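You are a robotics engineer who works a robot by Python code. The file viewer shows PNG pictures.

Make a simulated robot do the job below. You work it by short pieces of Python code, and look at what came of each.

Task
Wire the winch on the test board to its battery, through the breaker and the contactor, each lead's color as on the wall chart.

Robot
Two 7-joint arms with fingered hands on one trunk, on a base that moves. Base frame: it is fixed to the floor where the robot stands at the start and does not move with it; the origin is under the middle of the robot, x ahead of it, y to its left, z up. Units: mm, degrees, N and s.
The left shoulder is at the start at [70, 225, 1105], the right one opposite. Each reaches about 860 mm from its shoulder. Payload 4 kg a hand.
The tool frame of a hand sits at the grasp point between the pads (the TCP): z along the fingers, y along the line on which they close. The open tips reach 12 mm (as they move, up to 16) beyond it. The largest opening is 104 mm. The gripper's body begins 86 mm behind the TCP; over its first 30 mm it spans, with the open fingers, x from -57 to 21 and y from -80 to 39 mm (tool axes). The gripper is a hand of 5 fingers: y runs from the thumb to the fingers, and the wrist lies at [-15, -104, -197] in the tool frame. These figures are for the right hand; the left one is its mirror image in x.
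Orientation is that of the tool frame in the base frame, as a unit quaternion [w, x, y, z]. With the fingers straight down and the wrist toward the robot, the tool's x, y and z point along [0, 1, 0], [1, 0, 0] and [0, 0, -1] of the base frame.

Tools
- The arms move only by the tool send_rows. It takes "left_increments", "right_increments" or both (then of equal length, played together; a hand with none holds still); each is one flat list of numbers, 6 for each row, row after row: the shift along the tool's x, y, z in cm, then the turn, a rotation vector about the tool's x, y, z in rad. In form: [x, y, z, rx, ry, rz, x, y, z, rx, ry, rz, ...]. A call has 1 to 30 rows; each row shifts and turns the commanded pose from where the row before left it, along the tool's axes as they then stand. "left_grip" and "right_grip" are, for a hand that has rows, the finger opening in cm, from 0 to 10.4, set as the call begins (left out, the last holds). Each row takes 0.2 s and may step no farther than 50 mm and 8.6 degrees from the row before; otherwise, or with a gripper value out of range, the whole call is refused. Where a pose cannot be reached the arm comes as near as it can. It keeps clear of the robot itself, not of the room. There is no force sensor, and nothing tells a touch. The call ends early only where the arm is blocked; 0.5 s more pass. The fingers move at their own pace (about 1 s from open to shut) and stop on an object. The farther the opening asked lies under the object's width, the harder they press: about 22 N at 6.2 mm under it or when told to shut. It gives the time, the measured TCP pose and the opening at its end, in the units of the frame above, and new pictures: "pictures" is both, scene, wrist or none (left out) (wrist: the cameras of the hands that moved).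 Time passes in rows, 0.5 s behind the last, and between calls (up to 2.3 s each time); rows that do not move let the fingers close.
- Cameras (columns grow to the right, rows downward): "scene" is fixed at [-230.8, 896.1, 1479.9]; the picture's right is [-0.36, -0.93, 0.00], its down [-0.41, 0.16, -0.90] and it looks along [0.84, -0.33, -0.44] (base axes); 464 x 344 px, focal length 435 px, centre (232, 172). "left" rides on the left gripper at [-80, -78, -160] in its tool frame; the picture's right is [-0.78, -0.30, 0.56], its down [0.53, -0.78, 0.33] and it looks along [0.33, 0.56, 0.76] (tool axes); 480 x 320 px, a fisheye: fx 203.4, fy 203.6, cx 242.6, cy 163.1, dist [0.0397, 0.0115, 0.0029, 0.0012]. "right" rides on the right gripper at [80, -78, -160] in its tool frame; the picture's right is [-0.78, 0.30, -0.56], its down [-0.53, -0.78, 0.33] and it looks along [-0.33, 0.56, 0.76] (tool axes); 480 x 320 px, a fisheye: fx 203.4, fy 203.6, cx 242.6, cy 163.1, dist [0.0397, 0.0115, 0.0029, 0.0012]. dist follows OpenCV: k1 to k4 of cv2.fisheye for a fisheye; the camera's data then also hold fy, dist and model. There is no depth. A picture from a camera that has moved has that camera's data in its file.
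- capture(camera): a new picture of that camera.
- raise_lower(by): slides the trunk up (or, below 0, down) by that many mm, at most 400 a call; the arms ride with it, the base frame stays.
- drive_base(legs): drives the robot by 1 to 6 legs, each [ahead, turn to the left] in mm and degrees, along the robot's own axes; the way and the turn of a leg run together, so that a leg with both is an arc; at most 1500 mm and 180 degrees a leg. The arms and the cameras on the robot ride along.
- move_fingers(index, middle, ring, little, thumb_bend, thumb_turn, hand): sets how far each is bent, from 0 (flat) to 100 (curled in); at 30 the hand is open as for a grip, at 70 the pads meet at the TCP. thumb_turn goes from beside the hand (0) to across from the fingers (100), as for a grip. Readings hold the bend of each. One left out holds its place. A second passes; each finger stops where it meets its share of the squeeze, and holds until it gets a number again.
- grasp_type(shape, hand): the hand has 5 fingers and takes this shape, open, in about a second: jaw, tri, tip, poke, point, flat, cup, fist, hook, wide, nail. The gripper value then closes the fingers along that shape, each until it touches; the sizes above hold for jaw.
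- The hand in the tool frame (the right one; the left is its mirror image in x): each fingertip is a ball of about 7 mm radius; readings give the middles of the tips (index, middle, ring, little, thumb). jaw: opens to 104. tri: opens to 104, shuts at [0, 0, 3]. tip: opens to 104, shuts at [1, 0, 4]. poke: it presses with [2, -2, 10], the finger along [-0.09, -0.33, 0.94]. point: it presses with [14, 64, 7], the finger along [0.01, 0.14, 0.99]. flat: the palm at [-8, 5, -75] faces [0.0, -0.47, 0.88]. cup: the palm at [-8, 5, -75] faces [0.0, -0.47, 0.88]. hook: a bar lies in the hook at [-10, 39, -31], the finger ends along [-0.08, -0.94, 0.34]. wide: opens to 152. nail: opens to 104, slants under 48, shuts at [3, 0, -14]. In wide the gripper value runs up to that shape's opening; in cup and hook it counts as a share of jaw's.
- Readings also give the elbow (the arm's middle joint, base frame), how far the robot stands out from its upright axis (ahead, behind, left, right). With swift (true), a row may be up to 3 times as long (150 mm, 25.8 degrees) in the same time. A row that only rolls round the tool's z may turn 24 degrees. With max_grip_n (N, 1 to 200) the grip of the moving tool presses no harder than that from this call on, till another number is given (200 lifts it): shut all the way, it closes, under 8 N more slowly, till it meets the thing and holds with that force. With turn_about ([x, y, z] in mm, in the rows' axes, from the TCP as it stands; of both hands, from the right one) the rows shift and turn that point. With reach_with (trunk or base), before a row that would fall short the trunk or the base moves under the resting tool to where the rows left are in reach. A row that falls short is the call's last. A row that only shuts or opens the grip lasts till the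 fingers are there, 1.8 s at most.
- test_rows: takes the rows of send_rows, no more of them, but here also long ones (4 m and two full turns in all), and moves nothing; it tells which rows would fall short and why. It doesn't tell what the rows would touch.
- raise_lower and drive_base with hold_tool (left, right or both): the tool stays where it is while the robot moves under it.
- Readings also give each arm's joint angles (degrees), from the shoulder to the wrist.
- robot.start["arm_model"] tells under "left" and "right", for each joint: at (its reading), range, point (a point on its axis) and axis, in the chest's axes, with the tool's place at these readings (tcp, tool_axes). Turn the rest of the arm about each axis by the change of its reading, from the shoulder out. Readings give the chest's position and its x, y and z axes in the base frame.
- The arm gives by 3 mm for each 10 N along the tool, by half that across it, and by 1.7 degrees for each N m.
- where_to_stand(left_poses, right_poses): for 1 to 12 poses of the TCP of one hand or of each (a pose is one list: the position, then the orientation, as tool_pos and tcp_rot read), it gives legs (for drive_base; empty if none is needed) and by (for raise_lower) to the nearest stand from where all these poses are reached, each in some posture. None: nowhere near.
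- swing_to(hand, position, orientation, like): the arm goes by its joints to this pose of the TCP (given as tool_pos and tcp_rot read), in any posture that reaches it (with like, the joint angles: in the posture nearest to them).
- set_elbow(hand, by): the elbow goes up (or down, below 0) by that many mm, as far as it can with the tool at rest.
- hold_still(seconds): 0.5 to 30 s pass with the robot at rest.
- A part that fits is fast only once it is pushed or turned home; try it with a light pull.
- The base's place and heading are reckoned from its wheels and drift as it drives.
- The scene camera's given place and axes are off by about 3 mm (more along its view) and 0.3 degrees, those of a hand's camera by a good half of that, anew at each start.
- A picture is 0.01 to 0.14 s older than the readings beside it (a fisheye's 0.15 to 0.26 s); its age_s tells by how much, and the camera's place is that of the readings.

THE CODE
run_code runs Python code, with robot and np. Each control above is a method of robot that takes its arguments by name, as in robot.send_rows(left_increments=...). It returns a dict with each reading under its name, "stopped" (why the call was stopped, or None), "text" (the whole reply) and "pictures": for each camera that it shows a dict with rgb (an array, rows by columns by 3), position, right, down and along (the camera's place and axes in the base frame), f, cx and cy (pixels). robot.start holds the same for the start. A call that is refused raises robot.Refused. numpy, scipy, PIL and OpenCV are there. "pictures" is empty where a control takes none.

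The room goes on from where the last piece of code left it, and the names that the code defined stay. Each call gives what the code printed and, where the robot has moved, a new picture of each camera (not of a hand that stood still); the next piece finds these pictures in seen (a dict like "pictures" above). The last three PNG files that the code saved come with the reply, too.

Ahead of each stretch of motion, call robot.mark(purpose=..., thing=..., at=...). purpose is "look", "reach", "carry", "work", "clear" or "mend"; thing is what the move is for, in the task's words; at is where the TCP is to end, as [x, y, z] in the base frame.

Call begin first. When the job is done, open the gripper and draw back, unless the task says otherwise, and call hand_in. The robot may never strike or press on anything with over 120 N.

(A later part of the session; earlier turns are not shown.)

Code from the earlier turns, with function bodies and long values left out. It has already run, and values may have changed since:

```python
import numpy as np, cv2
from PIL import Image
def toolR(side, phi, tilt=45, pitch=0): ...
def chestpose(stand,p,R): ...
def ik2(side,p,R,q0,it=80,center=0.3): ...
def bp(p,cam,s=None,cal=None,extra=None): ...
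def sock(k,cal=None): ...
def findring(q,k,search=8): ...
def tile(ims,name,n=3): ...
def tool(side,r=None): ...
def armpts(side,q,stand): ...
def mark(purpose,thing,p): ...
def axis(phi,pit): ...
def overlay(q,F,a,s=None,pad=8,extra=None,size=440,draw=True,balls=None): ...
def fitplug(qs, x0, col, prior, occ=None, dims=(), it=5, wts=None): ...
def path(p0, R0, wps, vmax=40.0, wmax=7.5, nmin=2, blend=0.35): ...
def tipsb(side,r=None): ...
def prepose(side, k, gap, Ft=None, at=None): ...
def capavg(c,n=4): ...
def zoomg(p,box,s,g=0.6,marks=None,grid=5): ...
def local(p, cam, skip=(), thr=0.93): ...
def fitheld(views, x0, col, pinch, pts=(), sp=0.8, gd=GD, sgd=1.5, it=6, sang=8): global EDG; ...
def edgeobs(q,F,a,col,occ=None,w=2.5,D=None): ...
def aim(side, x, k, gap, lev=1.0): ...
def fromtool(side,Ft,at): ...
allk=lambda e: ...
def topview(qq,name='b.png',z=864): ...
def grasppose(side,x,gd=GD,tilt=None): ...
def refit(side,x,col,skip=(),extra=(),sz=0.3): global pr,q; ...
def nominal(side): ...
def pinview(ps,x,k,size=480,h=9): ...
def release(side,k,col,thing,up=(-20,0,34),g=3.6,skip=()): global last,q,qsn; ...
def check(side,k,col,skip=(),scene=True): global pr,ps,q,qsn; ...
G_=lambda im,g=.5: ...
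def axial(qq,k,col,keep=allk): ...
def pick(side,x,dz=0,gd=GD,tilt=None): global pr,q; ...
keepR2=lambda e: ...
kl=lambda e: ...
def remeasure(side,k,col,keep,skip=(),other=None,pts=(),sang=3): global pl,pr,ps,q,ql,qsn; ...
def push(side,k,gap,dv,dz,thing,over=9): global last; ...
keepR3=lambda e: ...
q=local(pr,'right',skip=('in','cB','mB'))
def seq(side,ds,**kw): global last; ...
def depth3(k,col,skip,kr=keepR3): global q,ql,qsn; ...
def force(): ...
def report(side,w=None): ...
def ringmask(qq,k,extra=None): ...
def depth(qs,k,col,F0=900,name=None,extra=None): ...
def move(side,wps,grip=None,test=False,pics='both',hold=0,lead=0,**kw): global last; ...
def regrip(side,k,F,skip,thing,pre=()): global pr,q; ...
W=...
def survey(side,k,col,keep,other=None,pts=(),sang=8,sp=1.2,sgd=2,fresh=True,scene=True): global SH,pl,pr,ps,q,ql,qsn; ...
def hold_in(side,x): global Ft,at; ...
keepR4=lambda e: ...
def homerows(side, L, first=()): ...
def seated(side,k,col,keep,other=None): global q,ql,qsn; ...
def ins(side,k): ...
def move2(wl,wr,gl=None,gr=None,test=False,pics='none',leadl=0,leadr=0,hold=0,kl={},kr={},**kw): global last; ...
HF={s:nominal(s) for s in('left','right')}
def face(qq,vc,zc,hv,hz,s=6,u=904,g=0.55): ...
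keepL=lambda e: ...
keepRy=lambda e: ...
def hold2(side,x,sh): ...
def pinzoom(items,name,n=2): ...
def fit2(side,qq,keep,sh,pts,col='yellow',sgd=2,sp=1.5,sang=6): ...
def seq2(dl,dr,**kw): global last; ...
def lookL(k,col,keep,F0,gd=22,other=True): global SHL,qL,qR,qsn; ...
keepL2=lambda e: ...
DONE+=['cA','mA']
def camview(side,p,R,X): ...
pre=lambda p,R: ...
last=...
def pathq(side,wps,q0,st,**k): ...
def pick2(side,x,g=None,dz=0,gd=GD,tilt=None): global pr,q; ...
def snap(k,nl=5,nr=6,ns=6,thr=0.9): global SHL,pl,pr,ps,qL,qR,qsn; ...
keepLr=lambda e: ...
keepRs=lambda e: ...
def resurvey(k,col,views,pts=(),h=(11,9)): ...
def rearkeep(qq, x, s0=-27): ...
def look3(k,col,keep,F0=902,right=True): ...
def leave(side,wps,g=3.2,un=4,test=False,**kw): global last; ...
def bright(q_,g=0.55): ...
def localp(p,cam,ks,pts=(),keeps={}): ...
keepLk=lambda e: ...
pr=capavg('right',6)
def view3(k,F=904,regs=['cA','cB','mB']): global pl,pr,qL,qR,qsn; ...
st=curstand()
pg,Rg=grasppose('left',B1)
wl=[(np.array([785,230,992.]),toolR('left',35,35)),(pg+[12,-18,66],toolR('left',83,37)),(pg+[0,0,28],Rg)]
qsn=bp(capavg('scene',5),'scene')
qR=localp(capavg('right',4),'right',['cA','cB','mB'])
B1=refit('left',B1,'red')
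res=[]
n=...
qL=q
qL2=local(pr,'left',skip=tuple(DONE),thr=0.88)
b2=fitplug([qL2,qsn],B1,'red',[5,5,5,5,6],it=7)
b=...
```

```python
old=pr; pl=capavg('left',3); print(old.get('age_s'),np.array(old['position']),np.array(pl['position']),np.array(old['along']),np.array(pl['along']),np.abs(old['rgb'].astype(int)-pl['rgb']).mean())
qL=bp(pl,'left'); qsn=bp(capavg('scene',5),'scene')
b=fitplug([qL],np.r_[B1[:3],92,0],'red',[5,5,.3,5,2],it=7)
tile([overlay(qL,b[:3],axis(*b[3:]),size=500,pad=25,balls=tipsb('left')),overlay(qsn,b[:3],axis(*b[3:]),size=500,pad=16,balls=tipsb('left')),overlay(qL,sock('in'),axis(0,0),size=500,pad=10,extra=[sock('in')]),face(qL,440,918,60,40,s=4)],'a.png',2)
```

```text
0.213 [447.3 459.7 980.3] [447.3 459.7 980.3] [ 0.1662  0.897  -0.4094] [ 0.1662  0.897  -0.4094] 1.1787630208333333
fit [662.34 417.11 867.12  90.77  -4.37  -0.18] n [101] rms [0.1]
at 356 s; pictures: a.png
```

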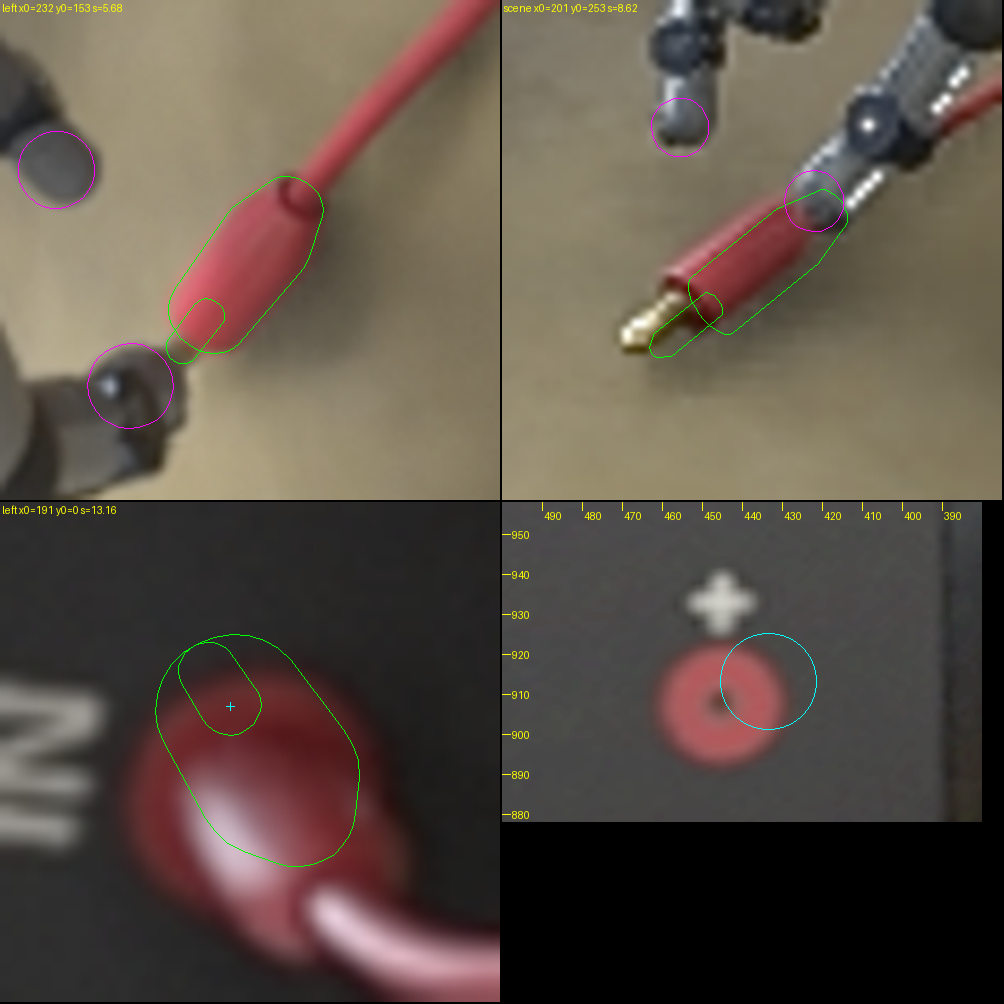

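```python
last=robot.hold_still(seconds=0.5); report('left',wl[-1])
pl=capavg('left',3); qL=bp(pl,'left'); qsn=bp(capavg('scene',5),'scene')
b=fitplug([qL],np.r_[667,418,867.2,92,0],'red',[5,5,.3,5,2],it=8)
tile([overlay(qL,b[:3],axis(*b[3:]),size=500,pad=25,balls=tipsb('left')),overlay(qsn,b[:3],axis(*b[3:]),size=500,pad=16,balls=tipsb('left')),overlay(qL,sock('in'),axis(0,0),size=500,pad=10,extra=[sock('in')]),face(qL,440,918,60,40,s=4)],'a.png',2)
```

```text
left t 356.5 stop None p [668.  397.7 899.9] open 31.9 q [  66.   69. -120.  129.   10.  -96.   88.] elbow [ 556.  543. 1241.] chest z 1301.8
 err [-2.01  1.35  0.2 ] [ 0.01  0.18 -0.78]
 tips tool [-0.1 21.2  3.9] [  0.2 -21.9   3.2] board [689.1 400.8 896.7] [646.  399.  897.5]
 push (u,v) from trunk lean ~N [-1.  0.]
fit [666.86 421.68 867.21  90.58  -3.18   0.09] n [101] rms [0.11]
at 356 s; pictures: scene, a.png
```

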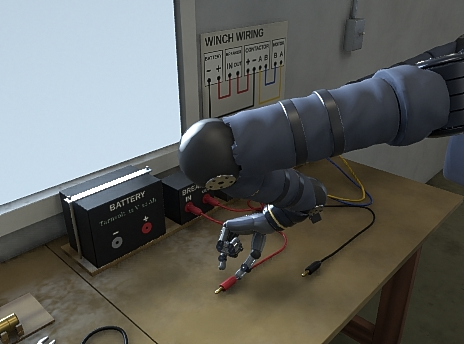

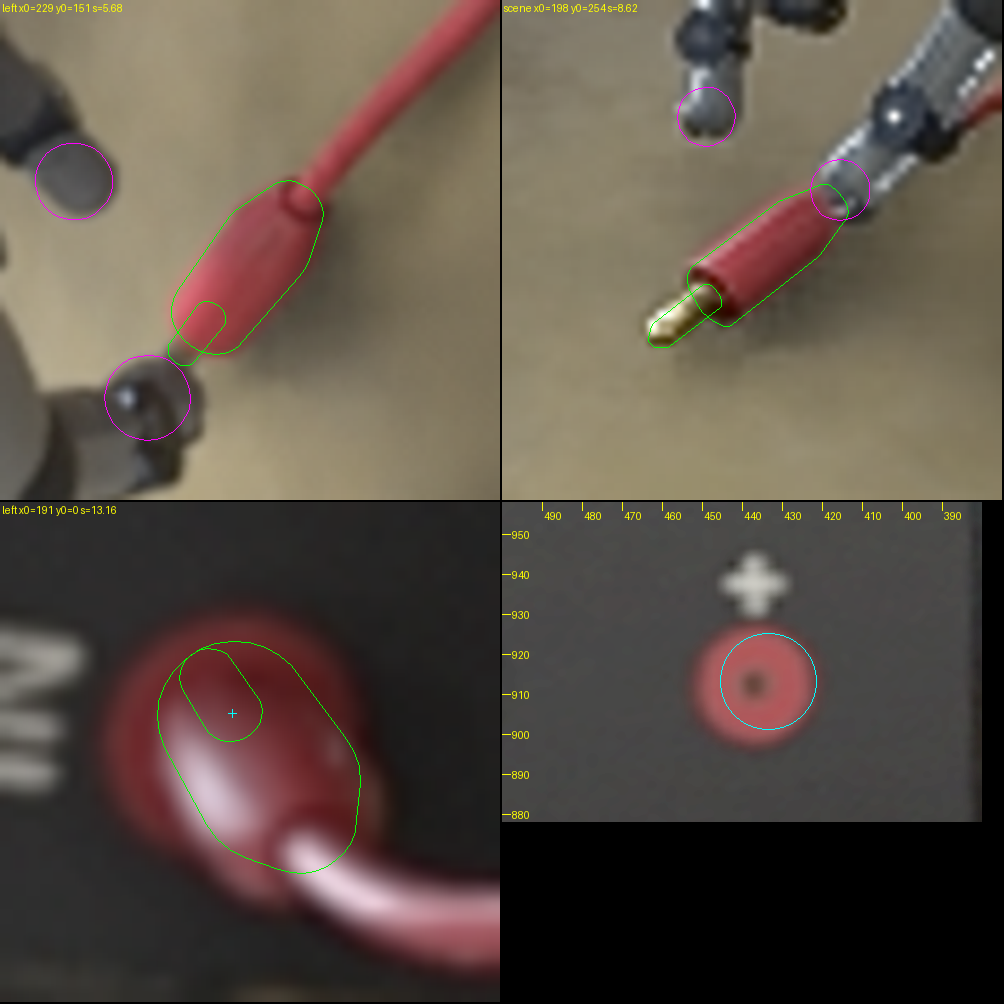

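```python
B1=b.copy(); B1[3]=91
pick2('left',B1,dz=0,tilt=39)
```

```text
left t 357.8 stop None p [668.2 397.9 871.9] open 31.9 q [  64.   65. -122.  124.    8.  -96.   92.] elbow [ 571.  530. 1223.] chest z 1301.4
 err [ 0.31 -1.31  0.25] [ 0.2  -0.29  0.31]
 tips tool [-0.1 21.2  3.9] [  0.2 -21.9   3.2] board [689.3 400.8 868.9] [646.2 399.6 869.4]
 push (u,v) from trunk lean ~N [ 1. -1.]
left t 360.1 stop None p [668.3 397.8 872.1] open 12.0 q [  64.   65. -122.  124.    8.  -96.   92.] elbow [ 571.  530. 1223.] chest z 1301.4
 tips tool [-1.3 10.7  4.3] [  0.3 -13.    2.5] board [678.9 399.8 868. ] [655.2 399.3 870.2]
 push (u,v) from trunk lean ~N [-0. -0.]
at 360 s; pictures: scene, left, a.png
```

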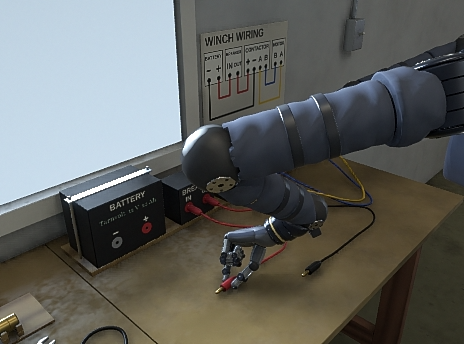

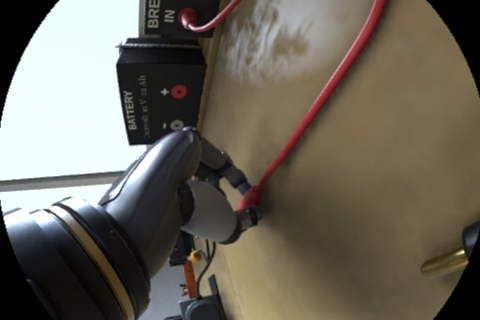

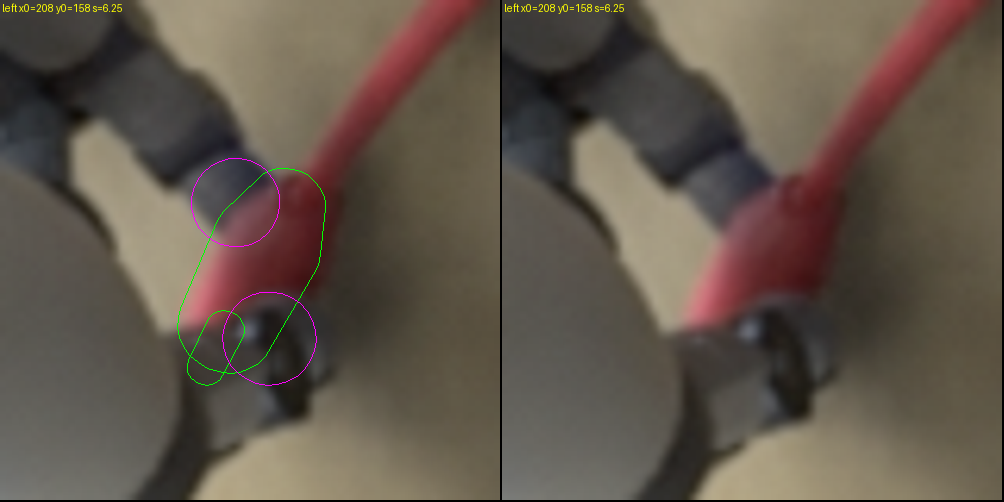

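```python
HF['left']=nominal('left'); pc,Rc=prepose('left','bat+',15,*HF['left'])
p,R=tool('left')
wl=[(p+[8,4,42],toolR('left',84,40)),(np.array([745,425,945.]),toolR('left',42,41)),(np.array([808,432,935.]),toolR('left',8,40)),(pc,Rc)]
park=(np.array([842,198,992.]),toolR('right',-12,47))
n=len(path(p,R,wl,wmax=8.3,vmax=32)); nr=len(path(*tool('right'),[park])); print(n,nr,[camview('right',*park,sock(k)-[10,0,0]) for k in('bat+','bat-')])
if move2(wl,[park],test=True,kl=dict(wmax=8.3,vmax=32),leadr=n-nr):
    mark('carry','red lead plug to battery +',pc)
    move2(wl,[park],kl=dict(wmax=8.3,vmax=32),leadr=n-nr,hold=3)
```

```text
14 9 [(array([ 658.,  157., 1043.]), 386, np.float64(239.0), np.float64(74.0), 25), (array([ 658.,  157., 1043.]), 447, np.float64(250.0), np.float64(50.0), 20)]
14 rows; every row is in reach
left fingertips at the last pose, as now bent (base frame): [[598.0, 735.0, 912.0], [567.0, 735.0, 968.0], [575.0, 742.0, 983.0], [579.0, 745.0, 994.0], [587.0, 756.0, 915.0]]
right fingertips at the last pose, as now bent (base frame): [[685.0, 554.0, 989.0], [661.0, 521.0, 1031.0], [666.0, 519.0, 1049.0], [669.0, 518.0, 1061.0], [695.0, 508.0, 991.0]]
left t 363.6 stop None p [847.1 429.3 917. ] open 12.1 q [  87.   82. -127.   85.  -10.   25.   32.] elbow [ 506.  584. 1284.] chest z 1300.8
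 err [ 1.83 -2.32 -0.66] [ 0.3   0.39 -0.06]
 tips tool [-1.3 10.7  4.3] [ -1.2 -12.7   1.6] board [848.9 418.7 912.7] [846.6 442.  915.1]
 push (u,v) from trunk lean ~N [-1.  0.]
right t 363.6 stop None p [843.6 198.  992.8] open 31.8 q [ 69. -11. -94.  69.  25. -40.  -5.] elbow [ 545. -149. 1181.] chest z 1300.8
 err [ 1.56 -0.01  0.8 ] [-0.1  -0.29 -0.22]
 tips tool [ 0.7 22.9  3.8] [  0.  -24.1   2.9] board [850.7 219.9 989.7] [840.5 174.  990.8]
 push (u,v) from trunk lean ~N [-1.  0.]
at 364 s; pictures: scene, right, left
```

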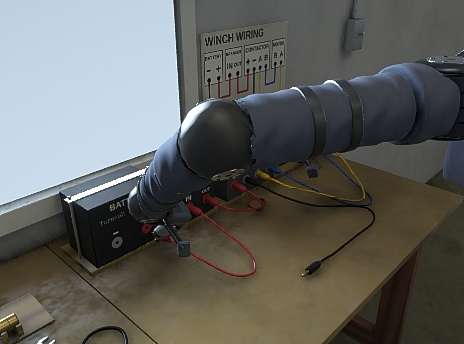

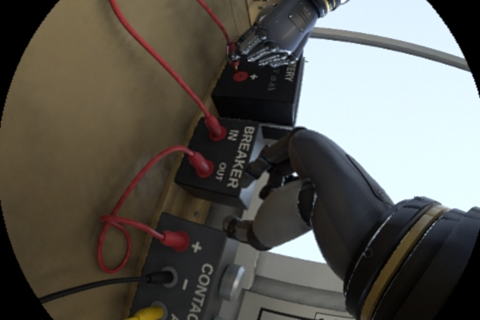

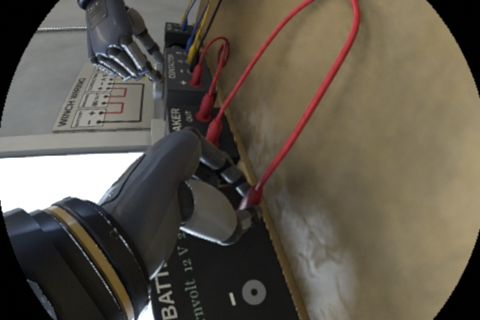

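```python
pl=capavg('left',5); pr=capavg('right',6); qsn=bp(capavg('scene',6),'scene')
for nm,p_ in(('left',pl),('right',pr)):
    print(nm,[(k_,)+tuple(np.round(np.r_[r[1],r[2][1:]],2)) for k_ in('bat+','bat-') for r in[findring(bp(p_,nm),k_)] if r[0] is not None])
qL=local(pl,'left',skip=tuple(DONE)+('bat+',),thr=0.9); SHL=qL['position']-bp(pl,'left')['position']; qR=local(pr,'right',skip=tuple(DONE),thr=0.88)
xl=fromtool('left',*HF['left']); xl[:3]+=SHL
tile([overlay(bright(k_,.8),xl[:3],axis(*xl[3:]),size=430,pad=10,draw=d,extra=[sock('bat+'),sock('bat-')]) for d in(True,False) for k_ in(qL,qR,qsn)],'a.png',3)
pinzoom([(qR,xl,'bat+',12),(qsn,xl,'bat+',11)],'b.png')
```

```text
left [('bat+', np.float64(0.39), np.float64(-6.42), np.float64(5.94)), ('bat-', np.float64(0.99), np.float64(0.92), np.float64(-1.57))]
right [('bat+', np.float64(0.98), np.float64(-2.34), np.float64(0.55))]
left ['bat-'] shift [ 0.47 -0.71  1.05] [-0.02  0.06 -0.04] rms 0.01
right ['bat+'] shift [-0.67  0.6   0.03] [-0.09 -0.01 -0.  ] rms 0.01
at 364 s; pictures: a.png, b.png
```

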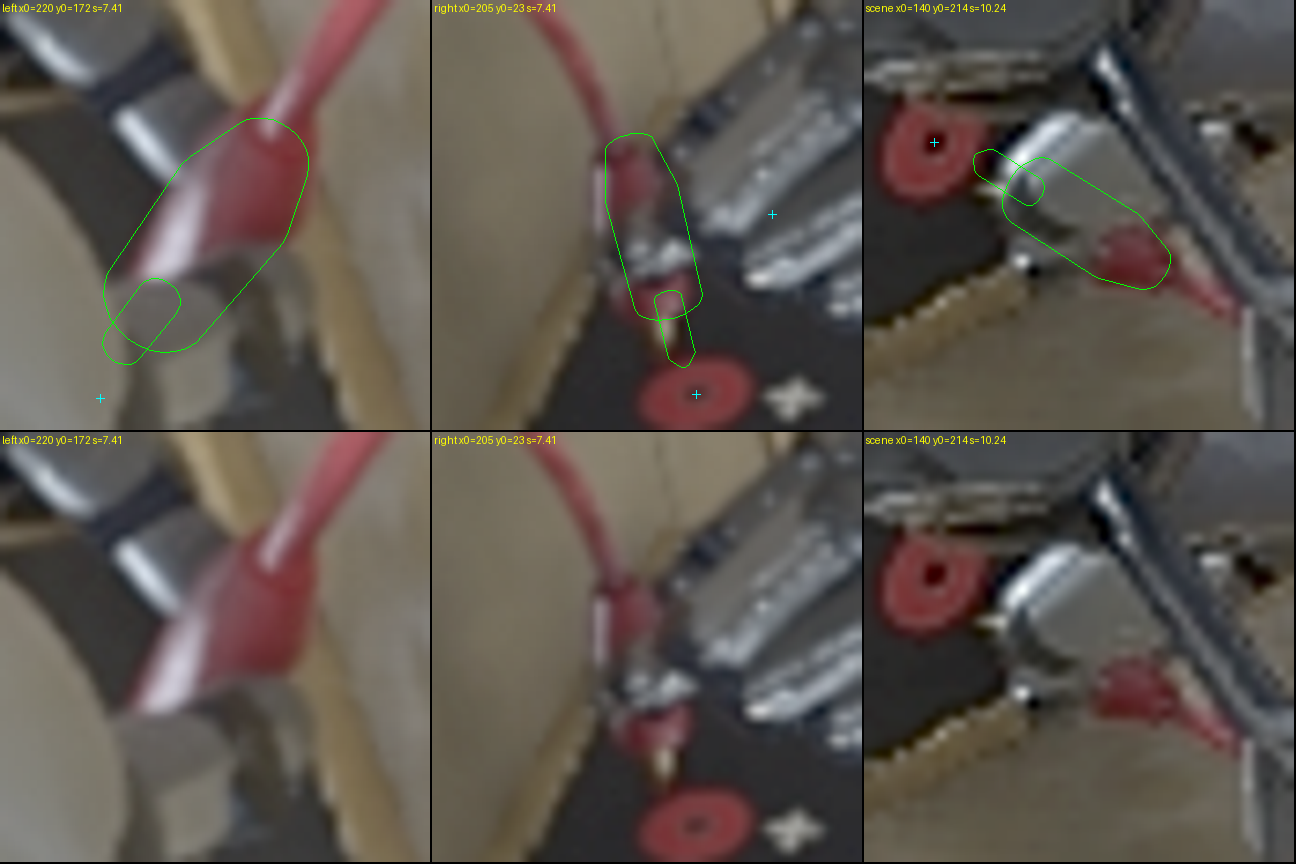

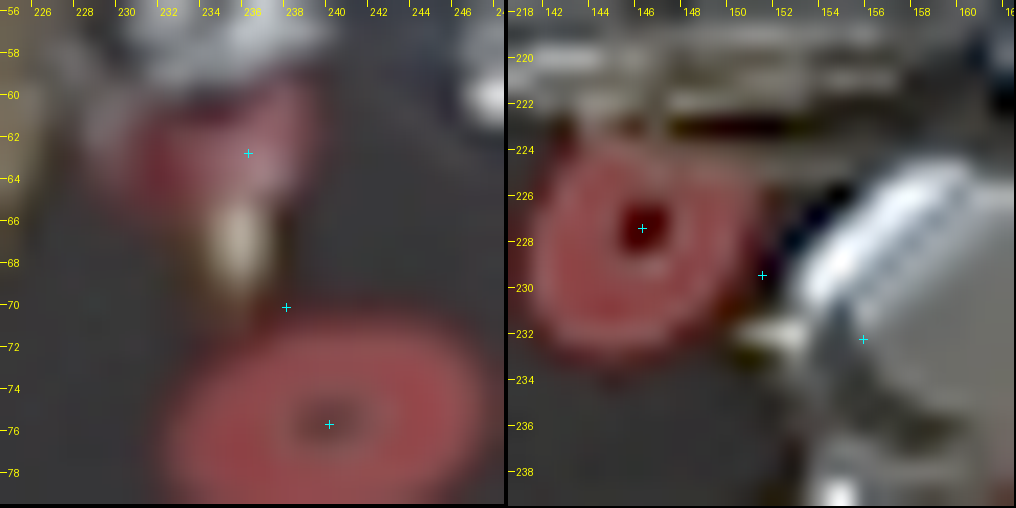

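```python
x1=fitheld([(qL,keepLr,1)],xl+[0,0,-2,2,-4],'red',xl[:3]-22*axis(*xl[3:]),sp=3,gd=22,sgd=3,sang=8,it=9,pts=[(qR,16.7,(235.6,70.0),0.4),(qR,0,(234.6,63.0),0.5),(qR,-42.5,(228.3,42.0),0.8),(qsn,16.7,(150.9,231.6),0.6),(qsn,10,(152.7,232.3),0.6)])
e=x1[:3]+20*axis(*x1[3:])-sock('bat+'); print(e)
tile([overlay(bright(k_,.8),x1[:3],axis(*x1[3:]),size=480,pad=8,extra=[sock('bat+')]) for k_ in(qL,qR,qsn)],'a.png',3)
```

```text
F [871.7 430.6 908.8] yaw,pitch [ 5.  -2.5] tip [891.6 432.4 907.9] +- [0.7 0.8 0.6] gd 22.5 off [-0.  -1.8 -3.8] bias [0.06] n [35] res [0.35, 0.64, 1.01, 1.63, 0.24, 0.49]
[-12.40439244  -1.11541291  -5.30354867]
at 364 s; pictures: a.png
```

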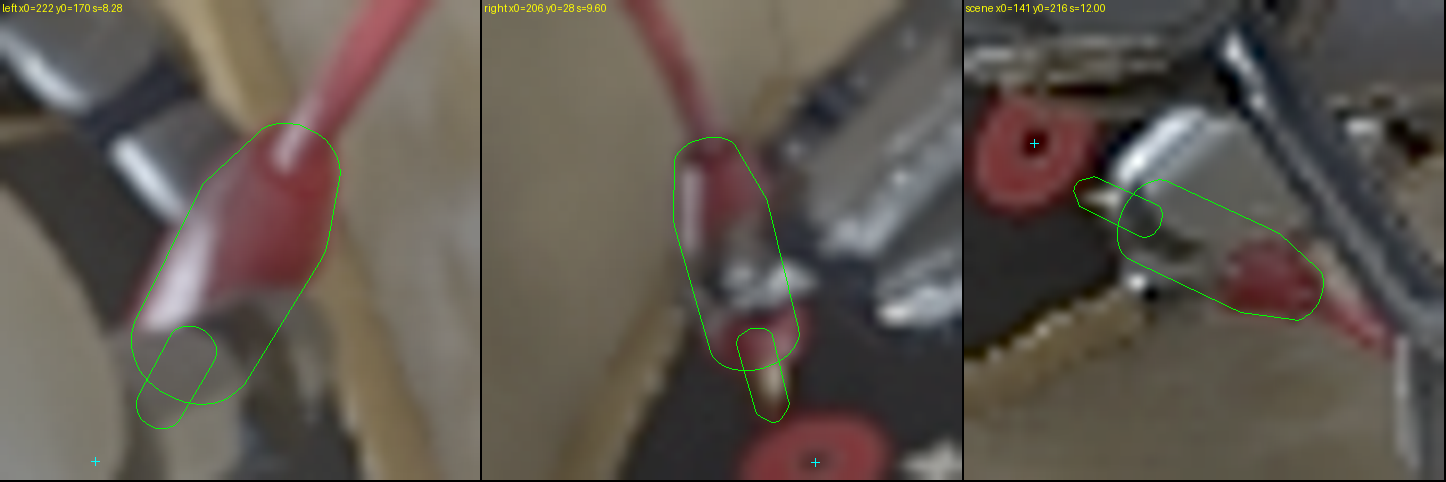

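```python
_eo=edgeobs; XE={}
def edgeobs(q,F,a,col,occ=None,w=2.5,D=None):
    e=_eo(q,F,a,col,occ,w,D); x=XE.get(q['cam'])
    return e if x is None else np.vstack([e.reshape(-1,2),x])
I=qL['rgb'].astype(np.float32); ex=[]
for y in range(196,208):
    r=I[y,232:246,0]-I[y,232:246,1:].mean(1); base=r[:3].mean() if y>199 else r[2:5].mean(); j=np.argmax(r>base+12); 
    lum=I[y,232:246,0]; print(y,r.round().astype(int),lum.round().astype(int))
Image.fromarray(zoomg(qL,(230,180,266,212),22,g=0.7,grid=2)).save('b.png')
```

```text
196 [ 2  1  1  2  2  2  2  0 -1 -3 -2  0  4  6] [21 20 20 19 19 20 19 16 16 31 62 84 91 99]
197 [1 1 1 2 2 2 2 2 2 4 6 8 8 7] [ 21  21  20  21  19  19  19  19  16  19  42  70  93 111]
198 [ 0  2  1  2  2  2  1  2  4  8 12 12  8  6] [ 21  21  20  20  19  20  19  19  19  28  57  88 108 126]
199 [ 1  1  1  2  0  0  2  3  6 12 14 12  8  5] [ 22  21  21  20  20  19  19  19  21  42  76 105 122 139]
200 [ 0  2  2  2  2  2  1  4  8 13 14 10  4  4] [ 22  22  22  21  21  20  19  19  28  58  95 124 140 149]
201 [ 2  2  2  2  2  2  2  6 12 14 12  7  2  2] [ 22  22  21  22  22  21  20  22  39  72 109 140 155 153]
202 [ 3  1  1  0  2  2  5 10 15 16 10  3 -2  0] [ 22  22  21  21  22  22  21  28  55  89 127 159 168 156]
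203 [ 4  2  2  2  2  4  8 14 16 14  7  0 -3  2] [ 23  22  22  21  21  21  24  39  70 104 146 175 178 158]
204 [ 5  3  2  2  2  6 12 18 18 12  3 -2 -3  2] [ 29  21  21  21  21  23  30  52  84 119 155 178 173 150]
205 [ 6  3  2  1  3  8 15 21 18 10  0 -3 -2  4] [ 38  22  22  21  22  25  39  69 101 137 165 176 161 135]
206 [ 9  5  2  2  5 11 19 22 16  6 -2 -4 -2  4] [ 54  28  21  22  24  28  47  84 123 156 176 176 154 121]
207 [10  6  3  4  7 14 20 20 12  3 -2 -3  0  4] [ 63  35  22  22  25  36  59 100 145 169 178 168 138  98]
at 364 s; pictures: b.png
```

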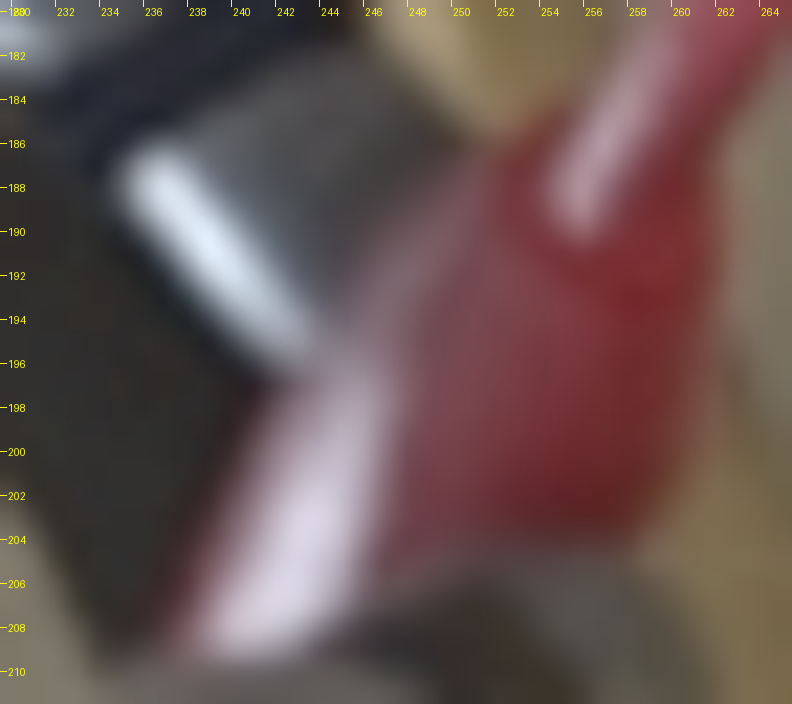

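```python
ys=np.arange(198,207.1,0.6); XE['left']=np.c_[241.6-(ys-198)*0.46,ys]
keepLr2=lambda e:keepLr(e)|((e[:,0]<242)&(e[:,1]<207.5))
x1=fitheld([(qL,keepLr2,1)],x1,'red',x1[:3]-22*axis(*x1[3:]),sp=4,gd=22,sgd=3,sang=8,it=8,pts=[(qR,16.7,(235.6,70.0),0.4),(qR,0,(234.6,63.0),0.5),(qR,-42.5,(229.6,43.0),0.8),(qsn,16.7,(150.9,231.6),0.6),(qsn,10,(152.7,232.3),0.6)])
XE.clear()
e=x1[:3]+20*axis(*x1[3:])-sock('bat+'); print(e)
tile([overlay(bright(k_,.8),x1[:3],axis(*x1[3:]),size=480,pad=8,extra=[sock('bat+')]) for k_ in(qL,qR,qsn)],'a.png',3)
hold2('left',x1,SHL); tl=aim('left',x1,'bat+',3.5,0.8); print(tl[0]-tool('left')[0])
move('left',[tl],vmax=7,wmax=3,nmin=3,hold=2,pics='none')
```

```text
F [871.4 430.1 909.7] yaw,pitch [ 3.  -2.5] tip [891.4 431.2 908.8] +- [0.6 0.7 0.6] gd 21.7 off [0.  0.3 0.9] bias [0.25] n [48] res [0.48, 0.62, 0.48, 0.28, 0.89, 0.82]
[-12.59875147  -2.32475025  -4.40486026]
[8.80040314 4.17447292 2.8397721 ]
left t 364.9 stop None p [854.2 436.  918.1] open 12.1 q [  85.   82. -125.   82.   -6.   29.   26.] elbow [ 511.  578. 1284.] chest z 1300.8
 err [-1.69  2.47 -1.74] [-0.16  0.28  0.2 ]
 tips tool [-1.3 10.7  4.3] [ -1.2 -12.7   1.6] board [855.7 425.3 913.9] [854.3 448.7 916.1]
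 push (u,v) from trunk lean ~N [-1. -1.]
at 365 s; pictures: scene, left, a.png
```

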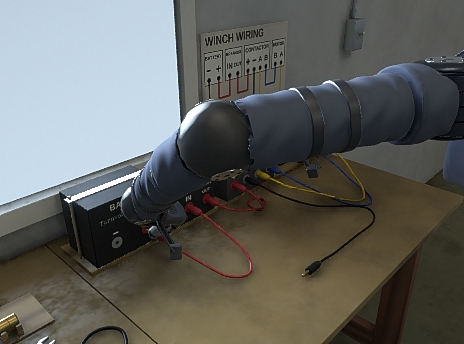

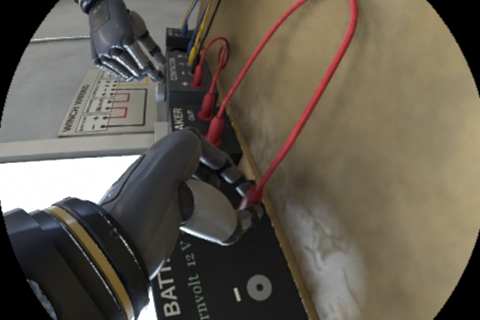

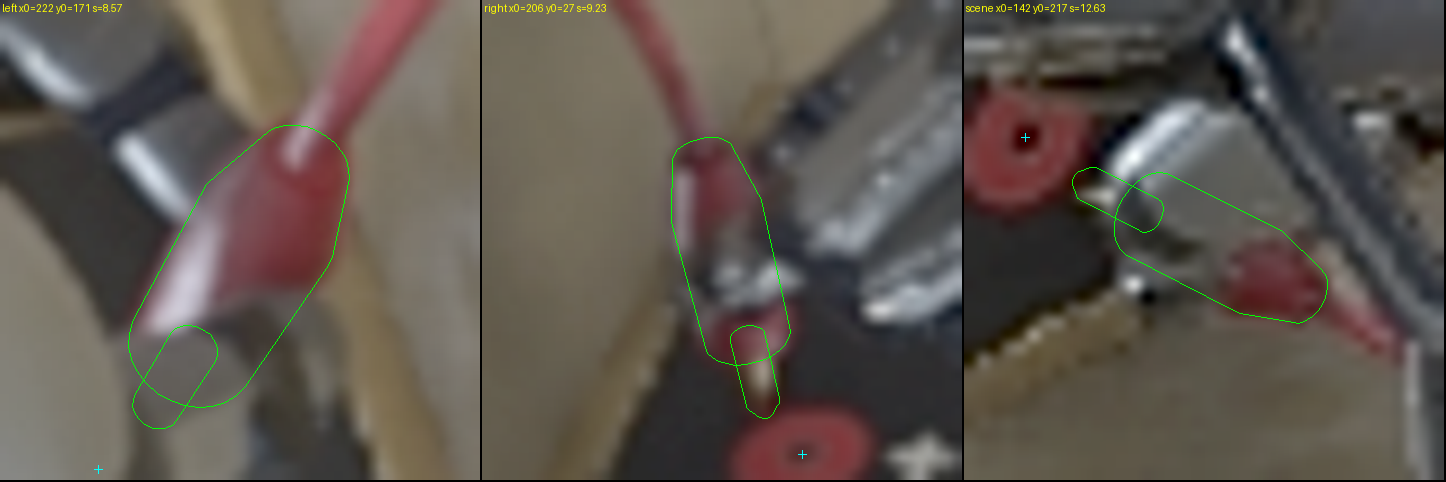

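```python
pl=capavg('left',5); pr=capavg('right',6); qsn=bp(capavg('scene',8),'scene')
qL=local(pl,'left',skip=tuple(DONE)+('bat+',),thr=0.9); SHL=qL['position']-bp(pl,'left')['position']; qR=local(pr,'right',skip=tuple(DONE),thr=0.8)
x1=fromtool('left',*HF['left']); x1[:3]+=SHL; print(x1,x1[:3]+20*axis(*x1[3:])-sock('bat+'))
tile([overlay(bright(k_,.8),x1[:3],axis(*x1[3:]),size=480,pad=8,extra=[sock('bat+')]) for k_ in(qL,qR,qsn)],'a.png',3)
pinzoom([(qR,x1,'bat+',12),(qsn,x1,'bat+',11)],'b.png')
Image.fromarray(zoomg(qL,(230,180,266,212),18,g=0.7,grid=2)).save('c.png')
```

```text
left ['bat-'] shift [ 0.29 -0.13  0.7 ] [ 0.01  0.04 -0.02] rms 0.01
right ['bat+'] shift [-0.63  0.57  0.03] [-0.08 -0.01 -0.  ] rms 0.01
[878.65993201 436.41148438 911.18073229   0.79577711  -0.78360374] [-5.34386723  3.19938712 -2.32475692]
at 365 s; pictures: a.png, b.png, c.png
```

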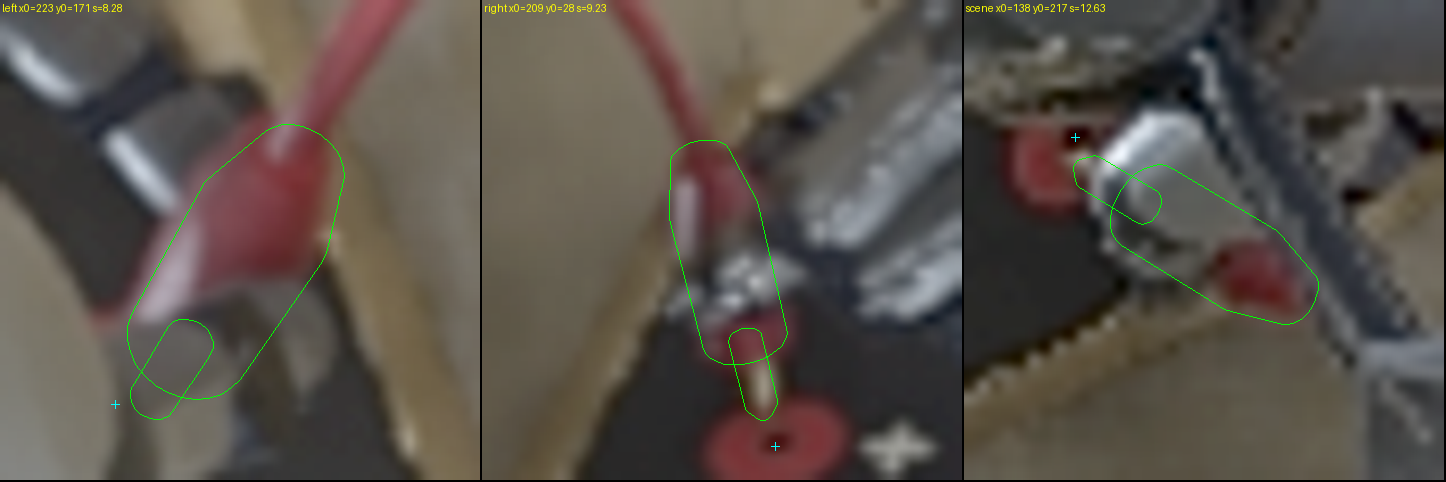

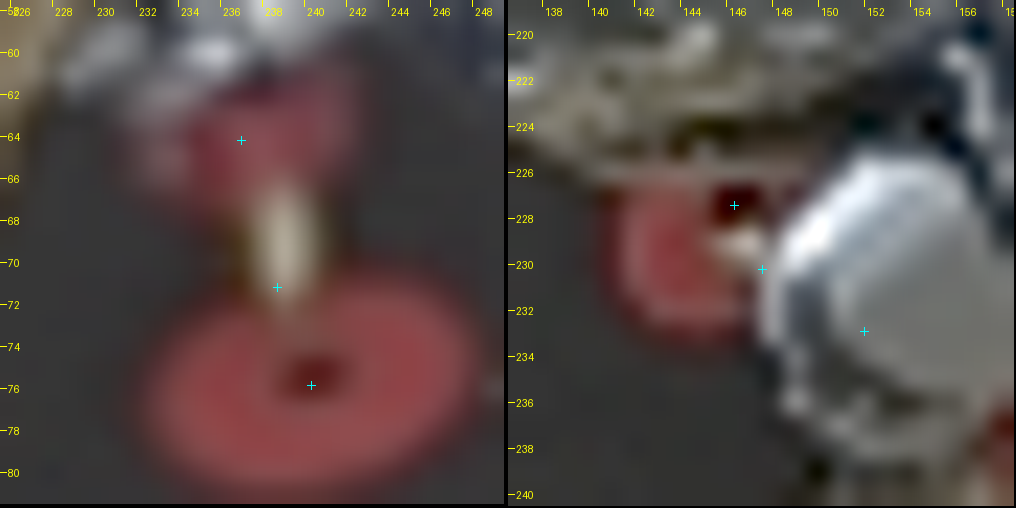

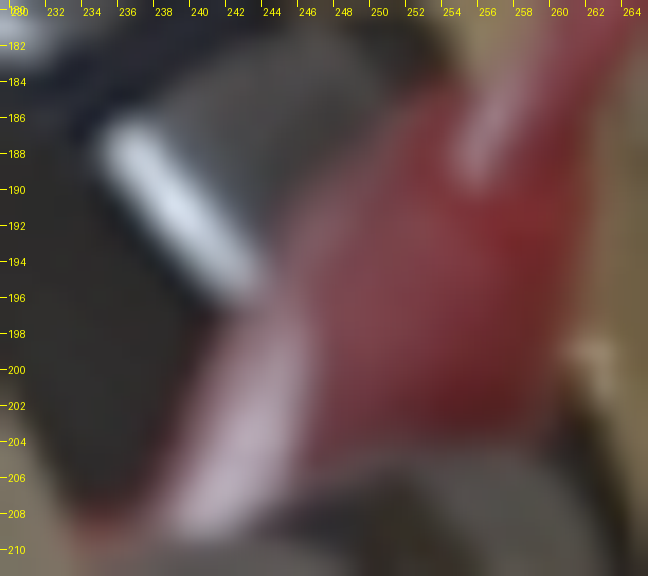

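```python
ys=np.arange(198,206.1,0.6); XE['left']=np.c_[241.5-(ys-198)*0.46,ys]
x1=fitheld([(qL,lambda e:keepLr(e)|((e[:,0]<242)&(e[:,1]<206.5)),1)],x1+[1,-1.5,1,0,0],'red',x1[:3]-22*axis(*x1[3:]),sp=4,gd=22,sgd=3,sang=8,it=8,pts=[(qR,16.7,(239.2,72.2),0.4),(qR,0,(237.6,64.8),0.5),(qR,-42.5,(232.5,44.5),0.8),(qsn,16.7,(147.0,228.9),0.6)])
XE.clear()
e=x1[:3]+20*axis(*x1[3:])-sock('bat+'); print(e)
tile([overlay(bright(k_,.8),x1[:3],axis(*x1[3:]),size=480,pad=8,extra=[sock('bat+')]) for k_ in(qL,qR,qsn)],'b.png',3)
c=np.array([0,-e[1],-e[2]])
if np.linalg.norm(c)<3.2:
    mark('work','red lead plug into battery +',tool('left')[0]+[23,0,0]+c)
    seq('left',[c*.8+[.3,0,0],c+[2.5,0,0],c+[6,.2,0],c+[9,.6,0],c+[12,1.2,0],c+[12,1.2,0]],pictures='none')
    view3('bat+',x1[0]+11,regs=['in','out','c+'])
```

```text
F [879.4 435.1 912.5] yaw,pitch [ 1.1 -0.2] tip [899.4 435.5 912.4] +- [0.7 0.7 0.6] gd 22.7 off [ 0.  -1.4  1. ] bias [0.13] n [58] res [0.57, 0.6, 0.19, 0.68, 1.03]
[-4.62245101  2.0216411  -0.82698706]
left t 366.4 stop None p [863.6 435.  919.6] open 12.1 q [  84.   80. -124.   80.   -6.   29.   27.] elbow [ 518.  575. 1283.] chest z 1300.8
 tips tool [-2.  10.4  3.9] [ -1.2 -12.7   1.6] board [864.2 424.6 915.2] [863.7 447.7 917.7]
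 push (u,v) from trunk lean ~N [4. 1.]
right shift [-0.5   0.63  0.23] [-0.02  0.01  0.02] [41, 35, 34] [0.1  0.12 0.08]
at 366 s; pictures: scene, left, b.png, a.png
```

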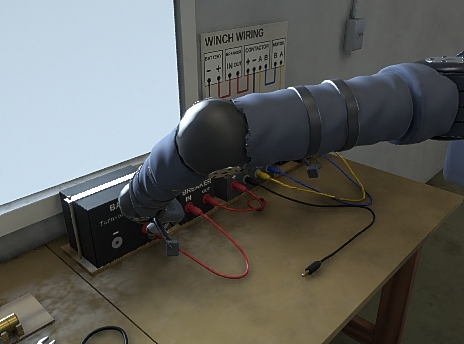

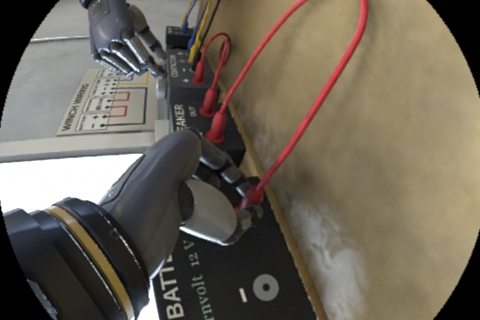

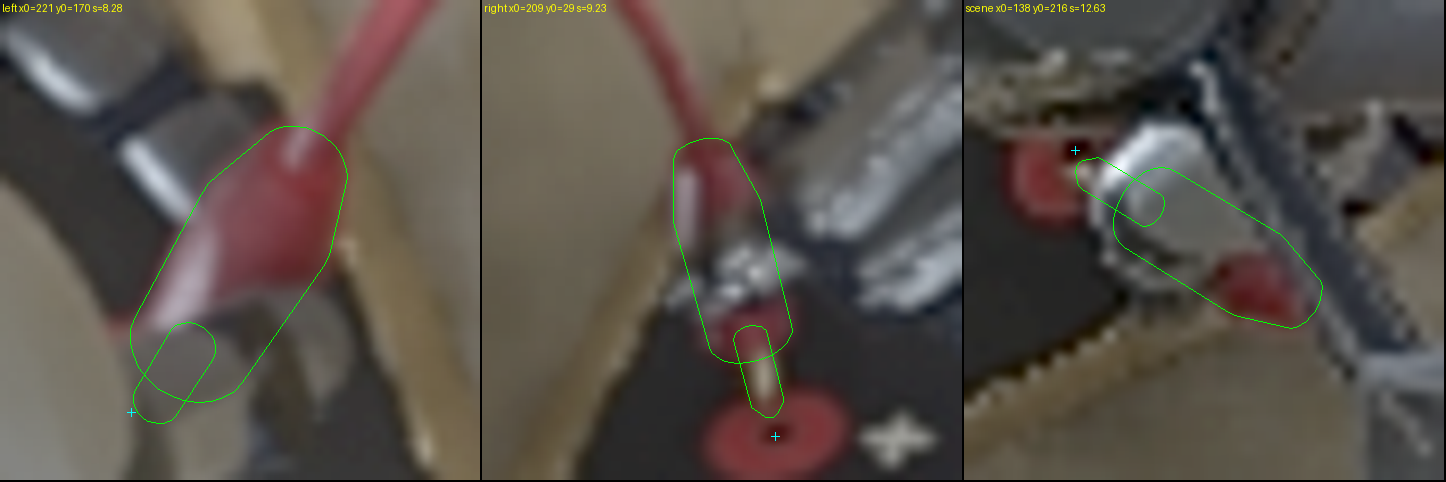

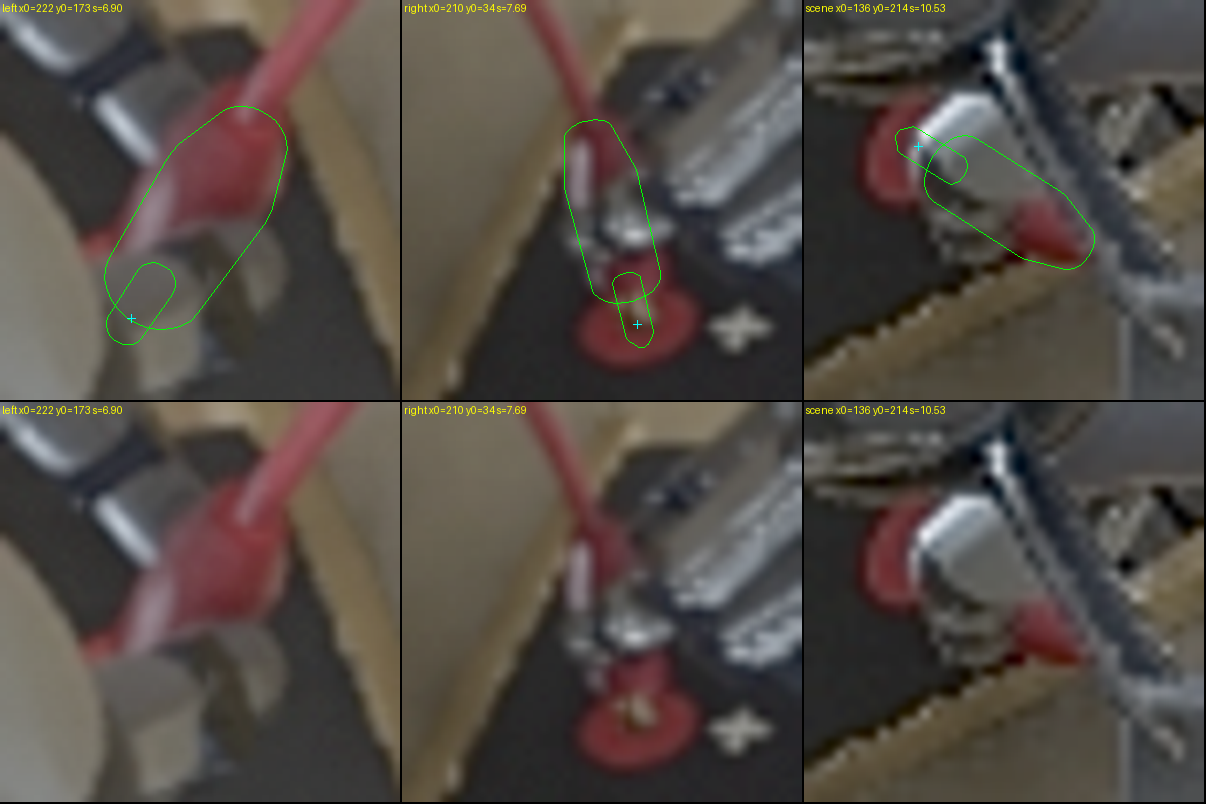

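```python
seq('left',[[1,.8,-.7],[3.5,1.5,-1],[6,2,-1.2],[8,2.3,-1],[8,2.3,-1]],pictures='none')
view3('bat+',896,regs=['in','out','c+'])
```

```text
left t 367.7 stop None p [871.2 435.4 919.1] open 12.1 q [  84.   79. -124.   77.   -5.   31.   26.] elbow [ 526.  572. 1278.] chest z 1299.9
 tips tool [-2.  10.4  3.9] [ -1.2 -12.7   1.6] board [871.9 425.  914.7] [871.4 448.1 917.2]
 push (u,v) from trunk lean ~N [6. 2.]
right shift [-0.56  0.56 -1.21] [-0.03  0.05  0.02] [40, 35, 34] [0.13 0.12 0.08]
at 368 s; pictures: scene, left, a.png
```

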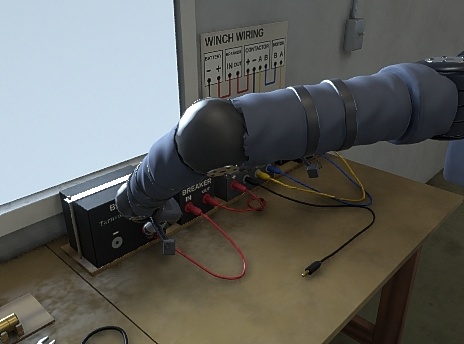

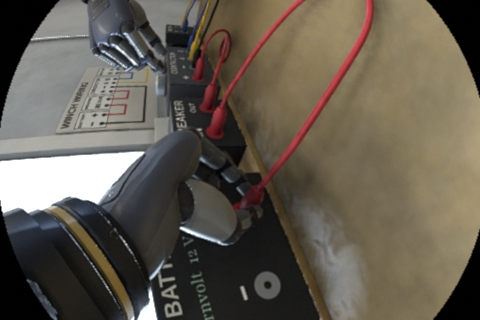

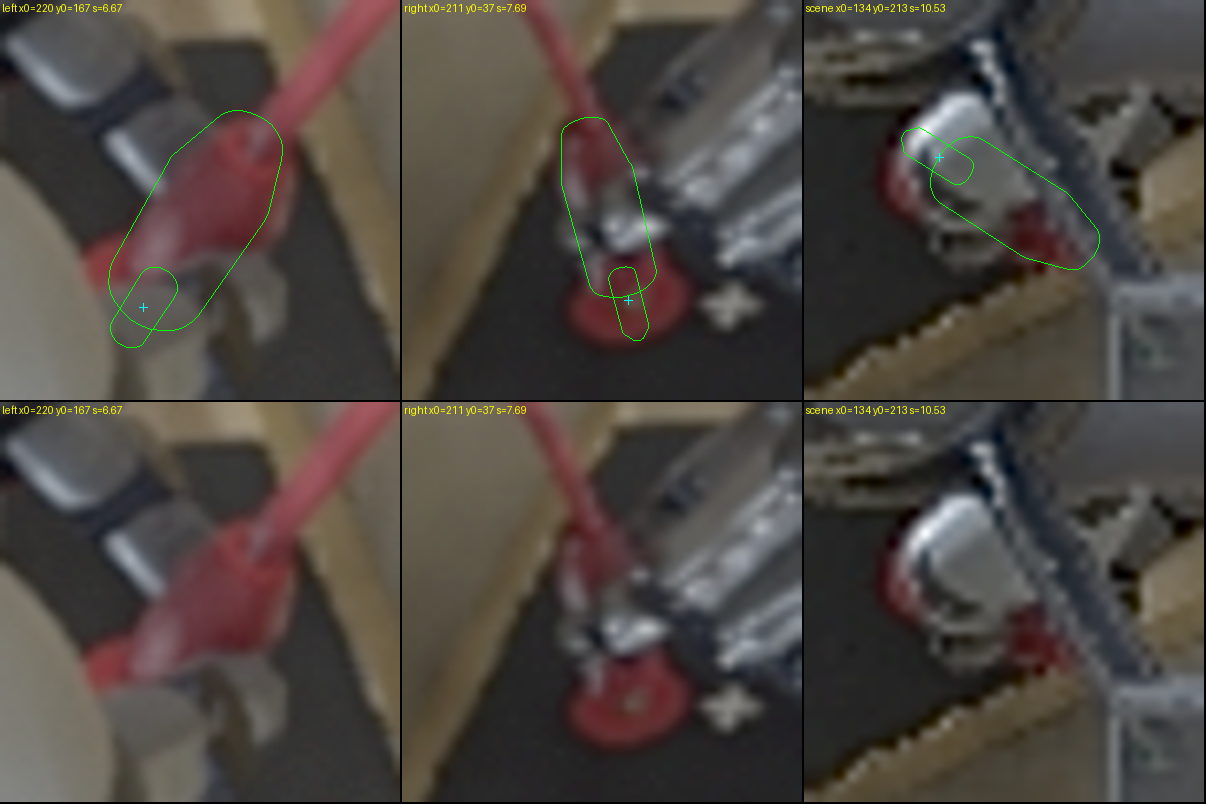

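```python
d=(W*[1,-1,1]-[0,2.3,-1])[1:]; d[:,0]=[2.5,5.5,8,10.5,12,13.5,14.5,15,15,15]
seq('left',d,pictures='none')
view3('bat+',904,regs=['in','out','c+'])
```

```text
left t 369.9 stop None p [880.1 434.  920.5] open 12.6 q [  83.   76. -123.   74.   -4.   32.   27.] elbow [ 534.  566. 1274.] chest z 1300.5
 tips tool [-3.6 10.6  4. ] [ -1.9 -12.5   2. ] board [879.5 423.4 915.1] [880.  446.5 917.8]
 push (u,v) from trunk lean ~N [21.  6.]
right shift [-0.46  1.04  0.11] [-0.03  0.01  0.01] [40, 36, 32] [0.1  0.14 0.08]
at 370 s; pictures: scene, left, a.png
```

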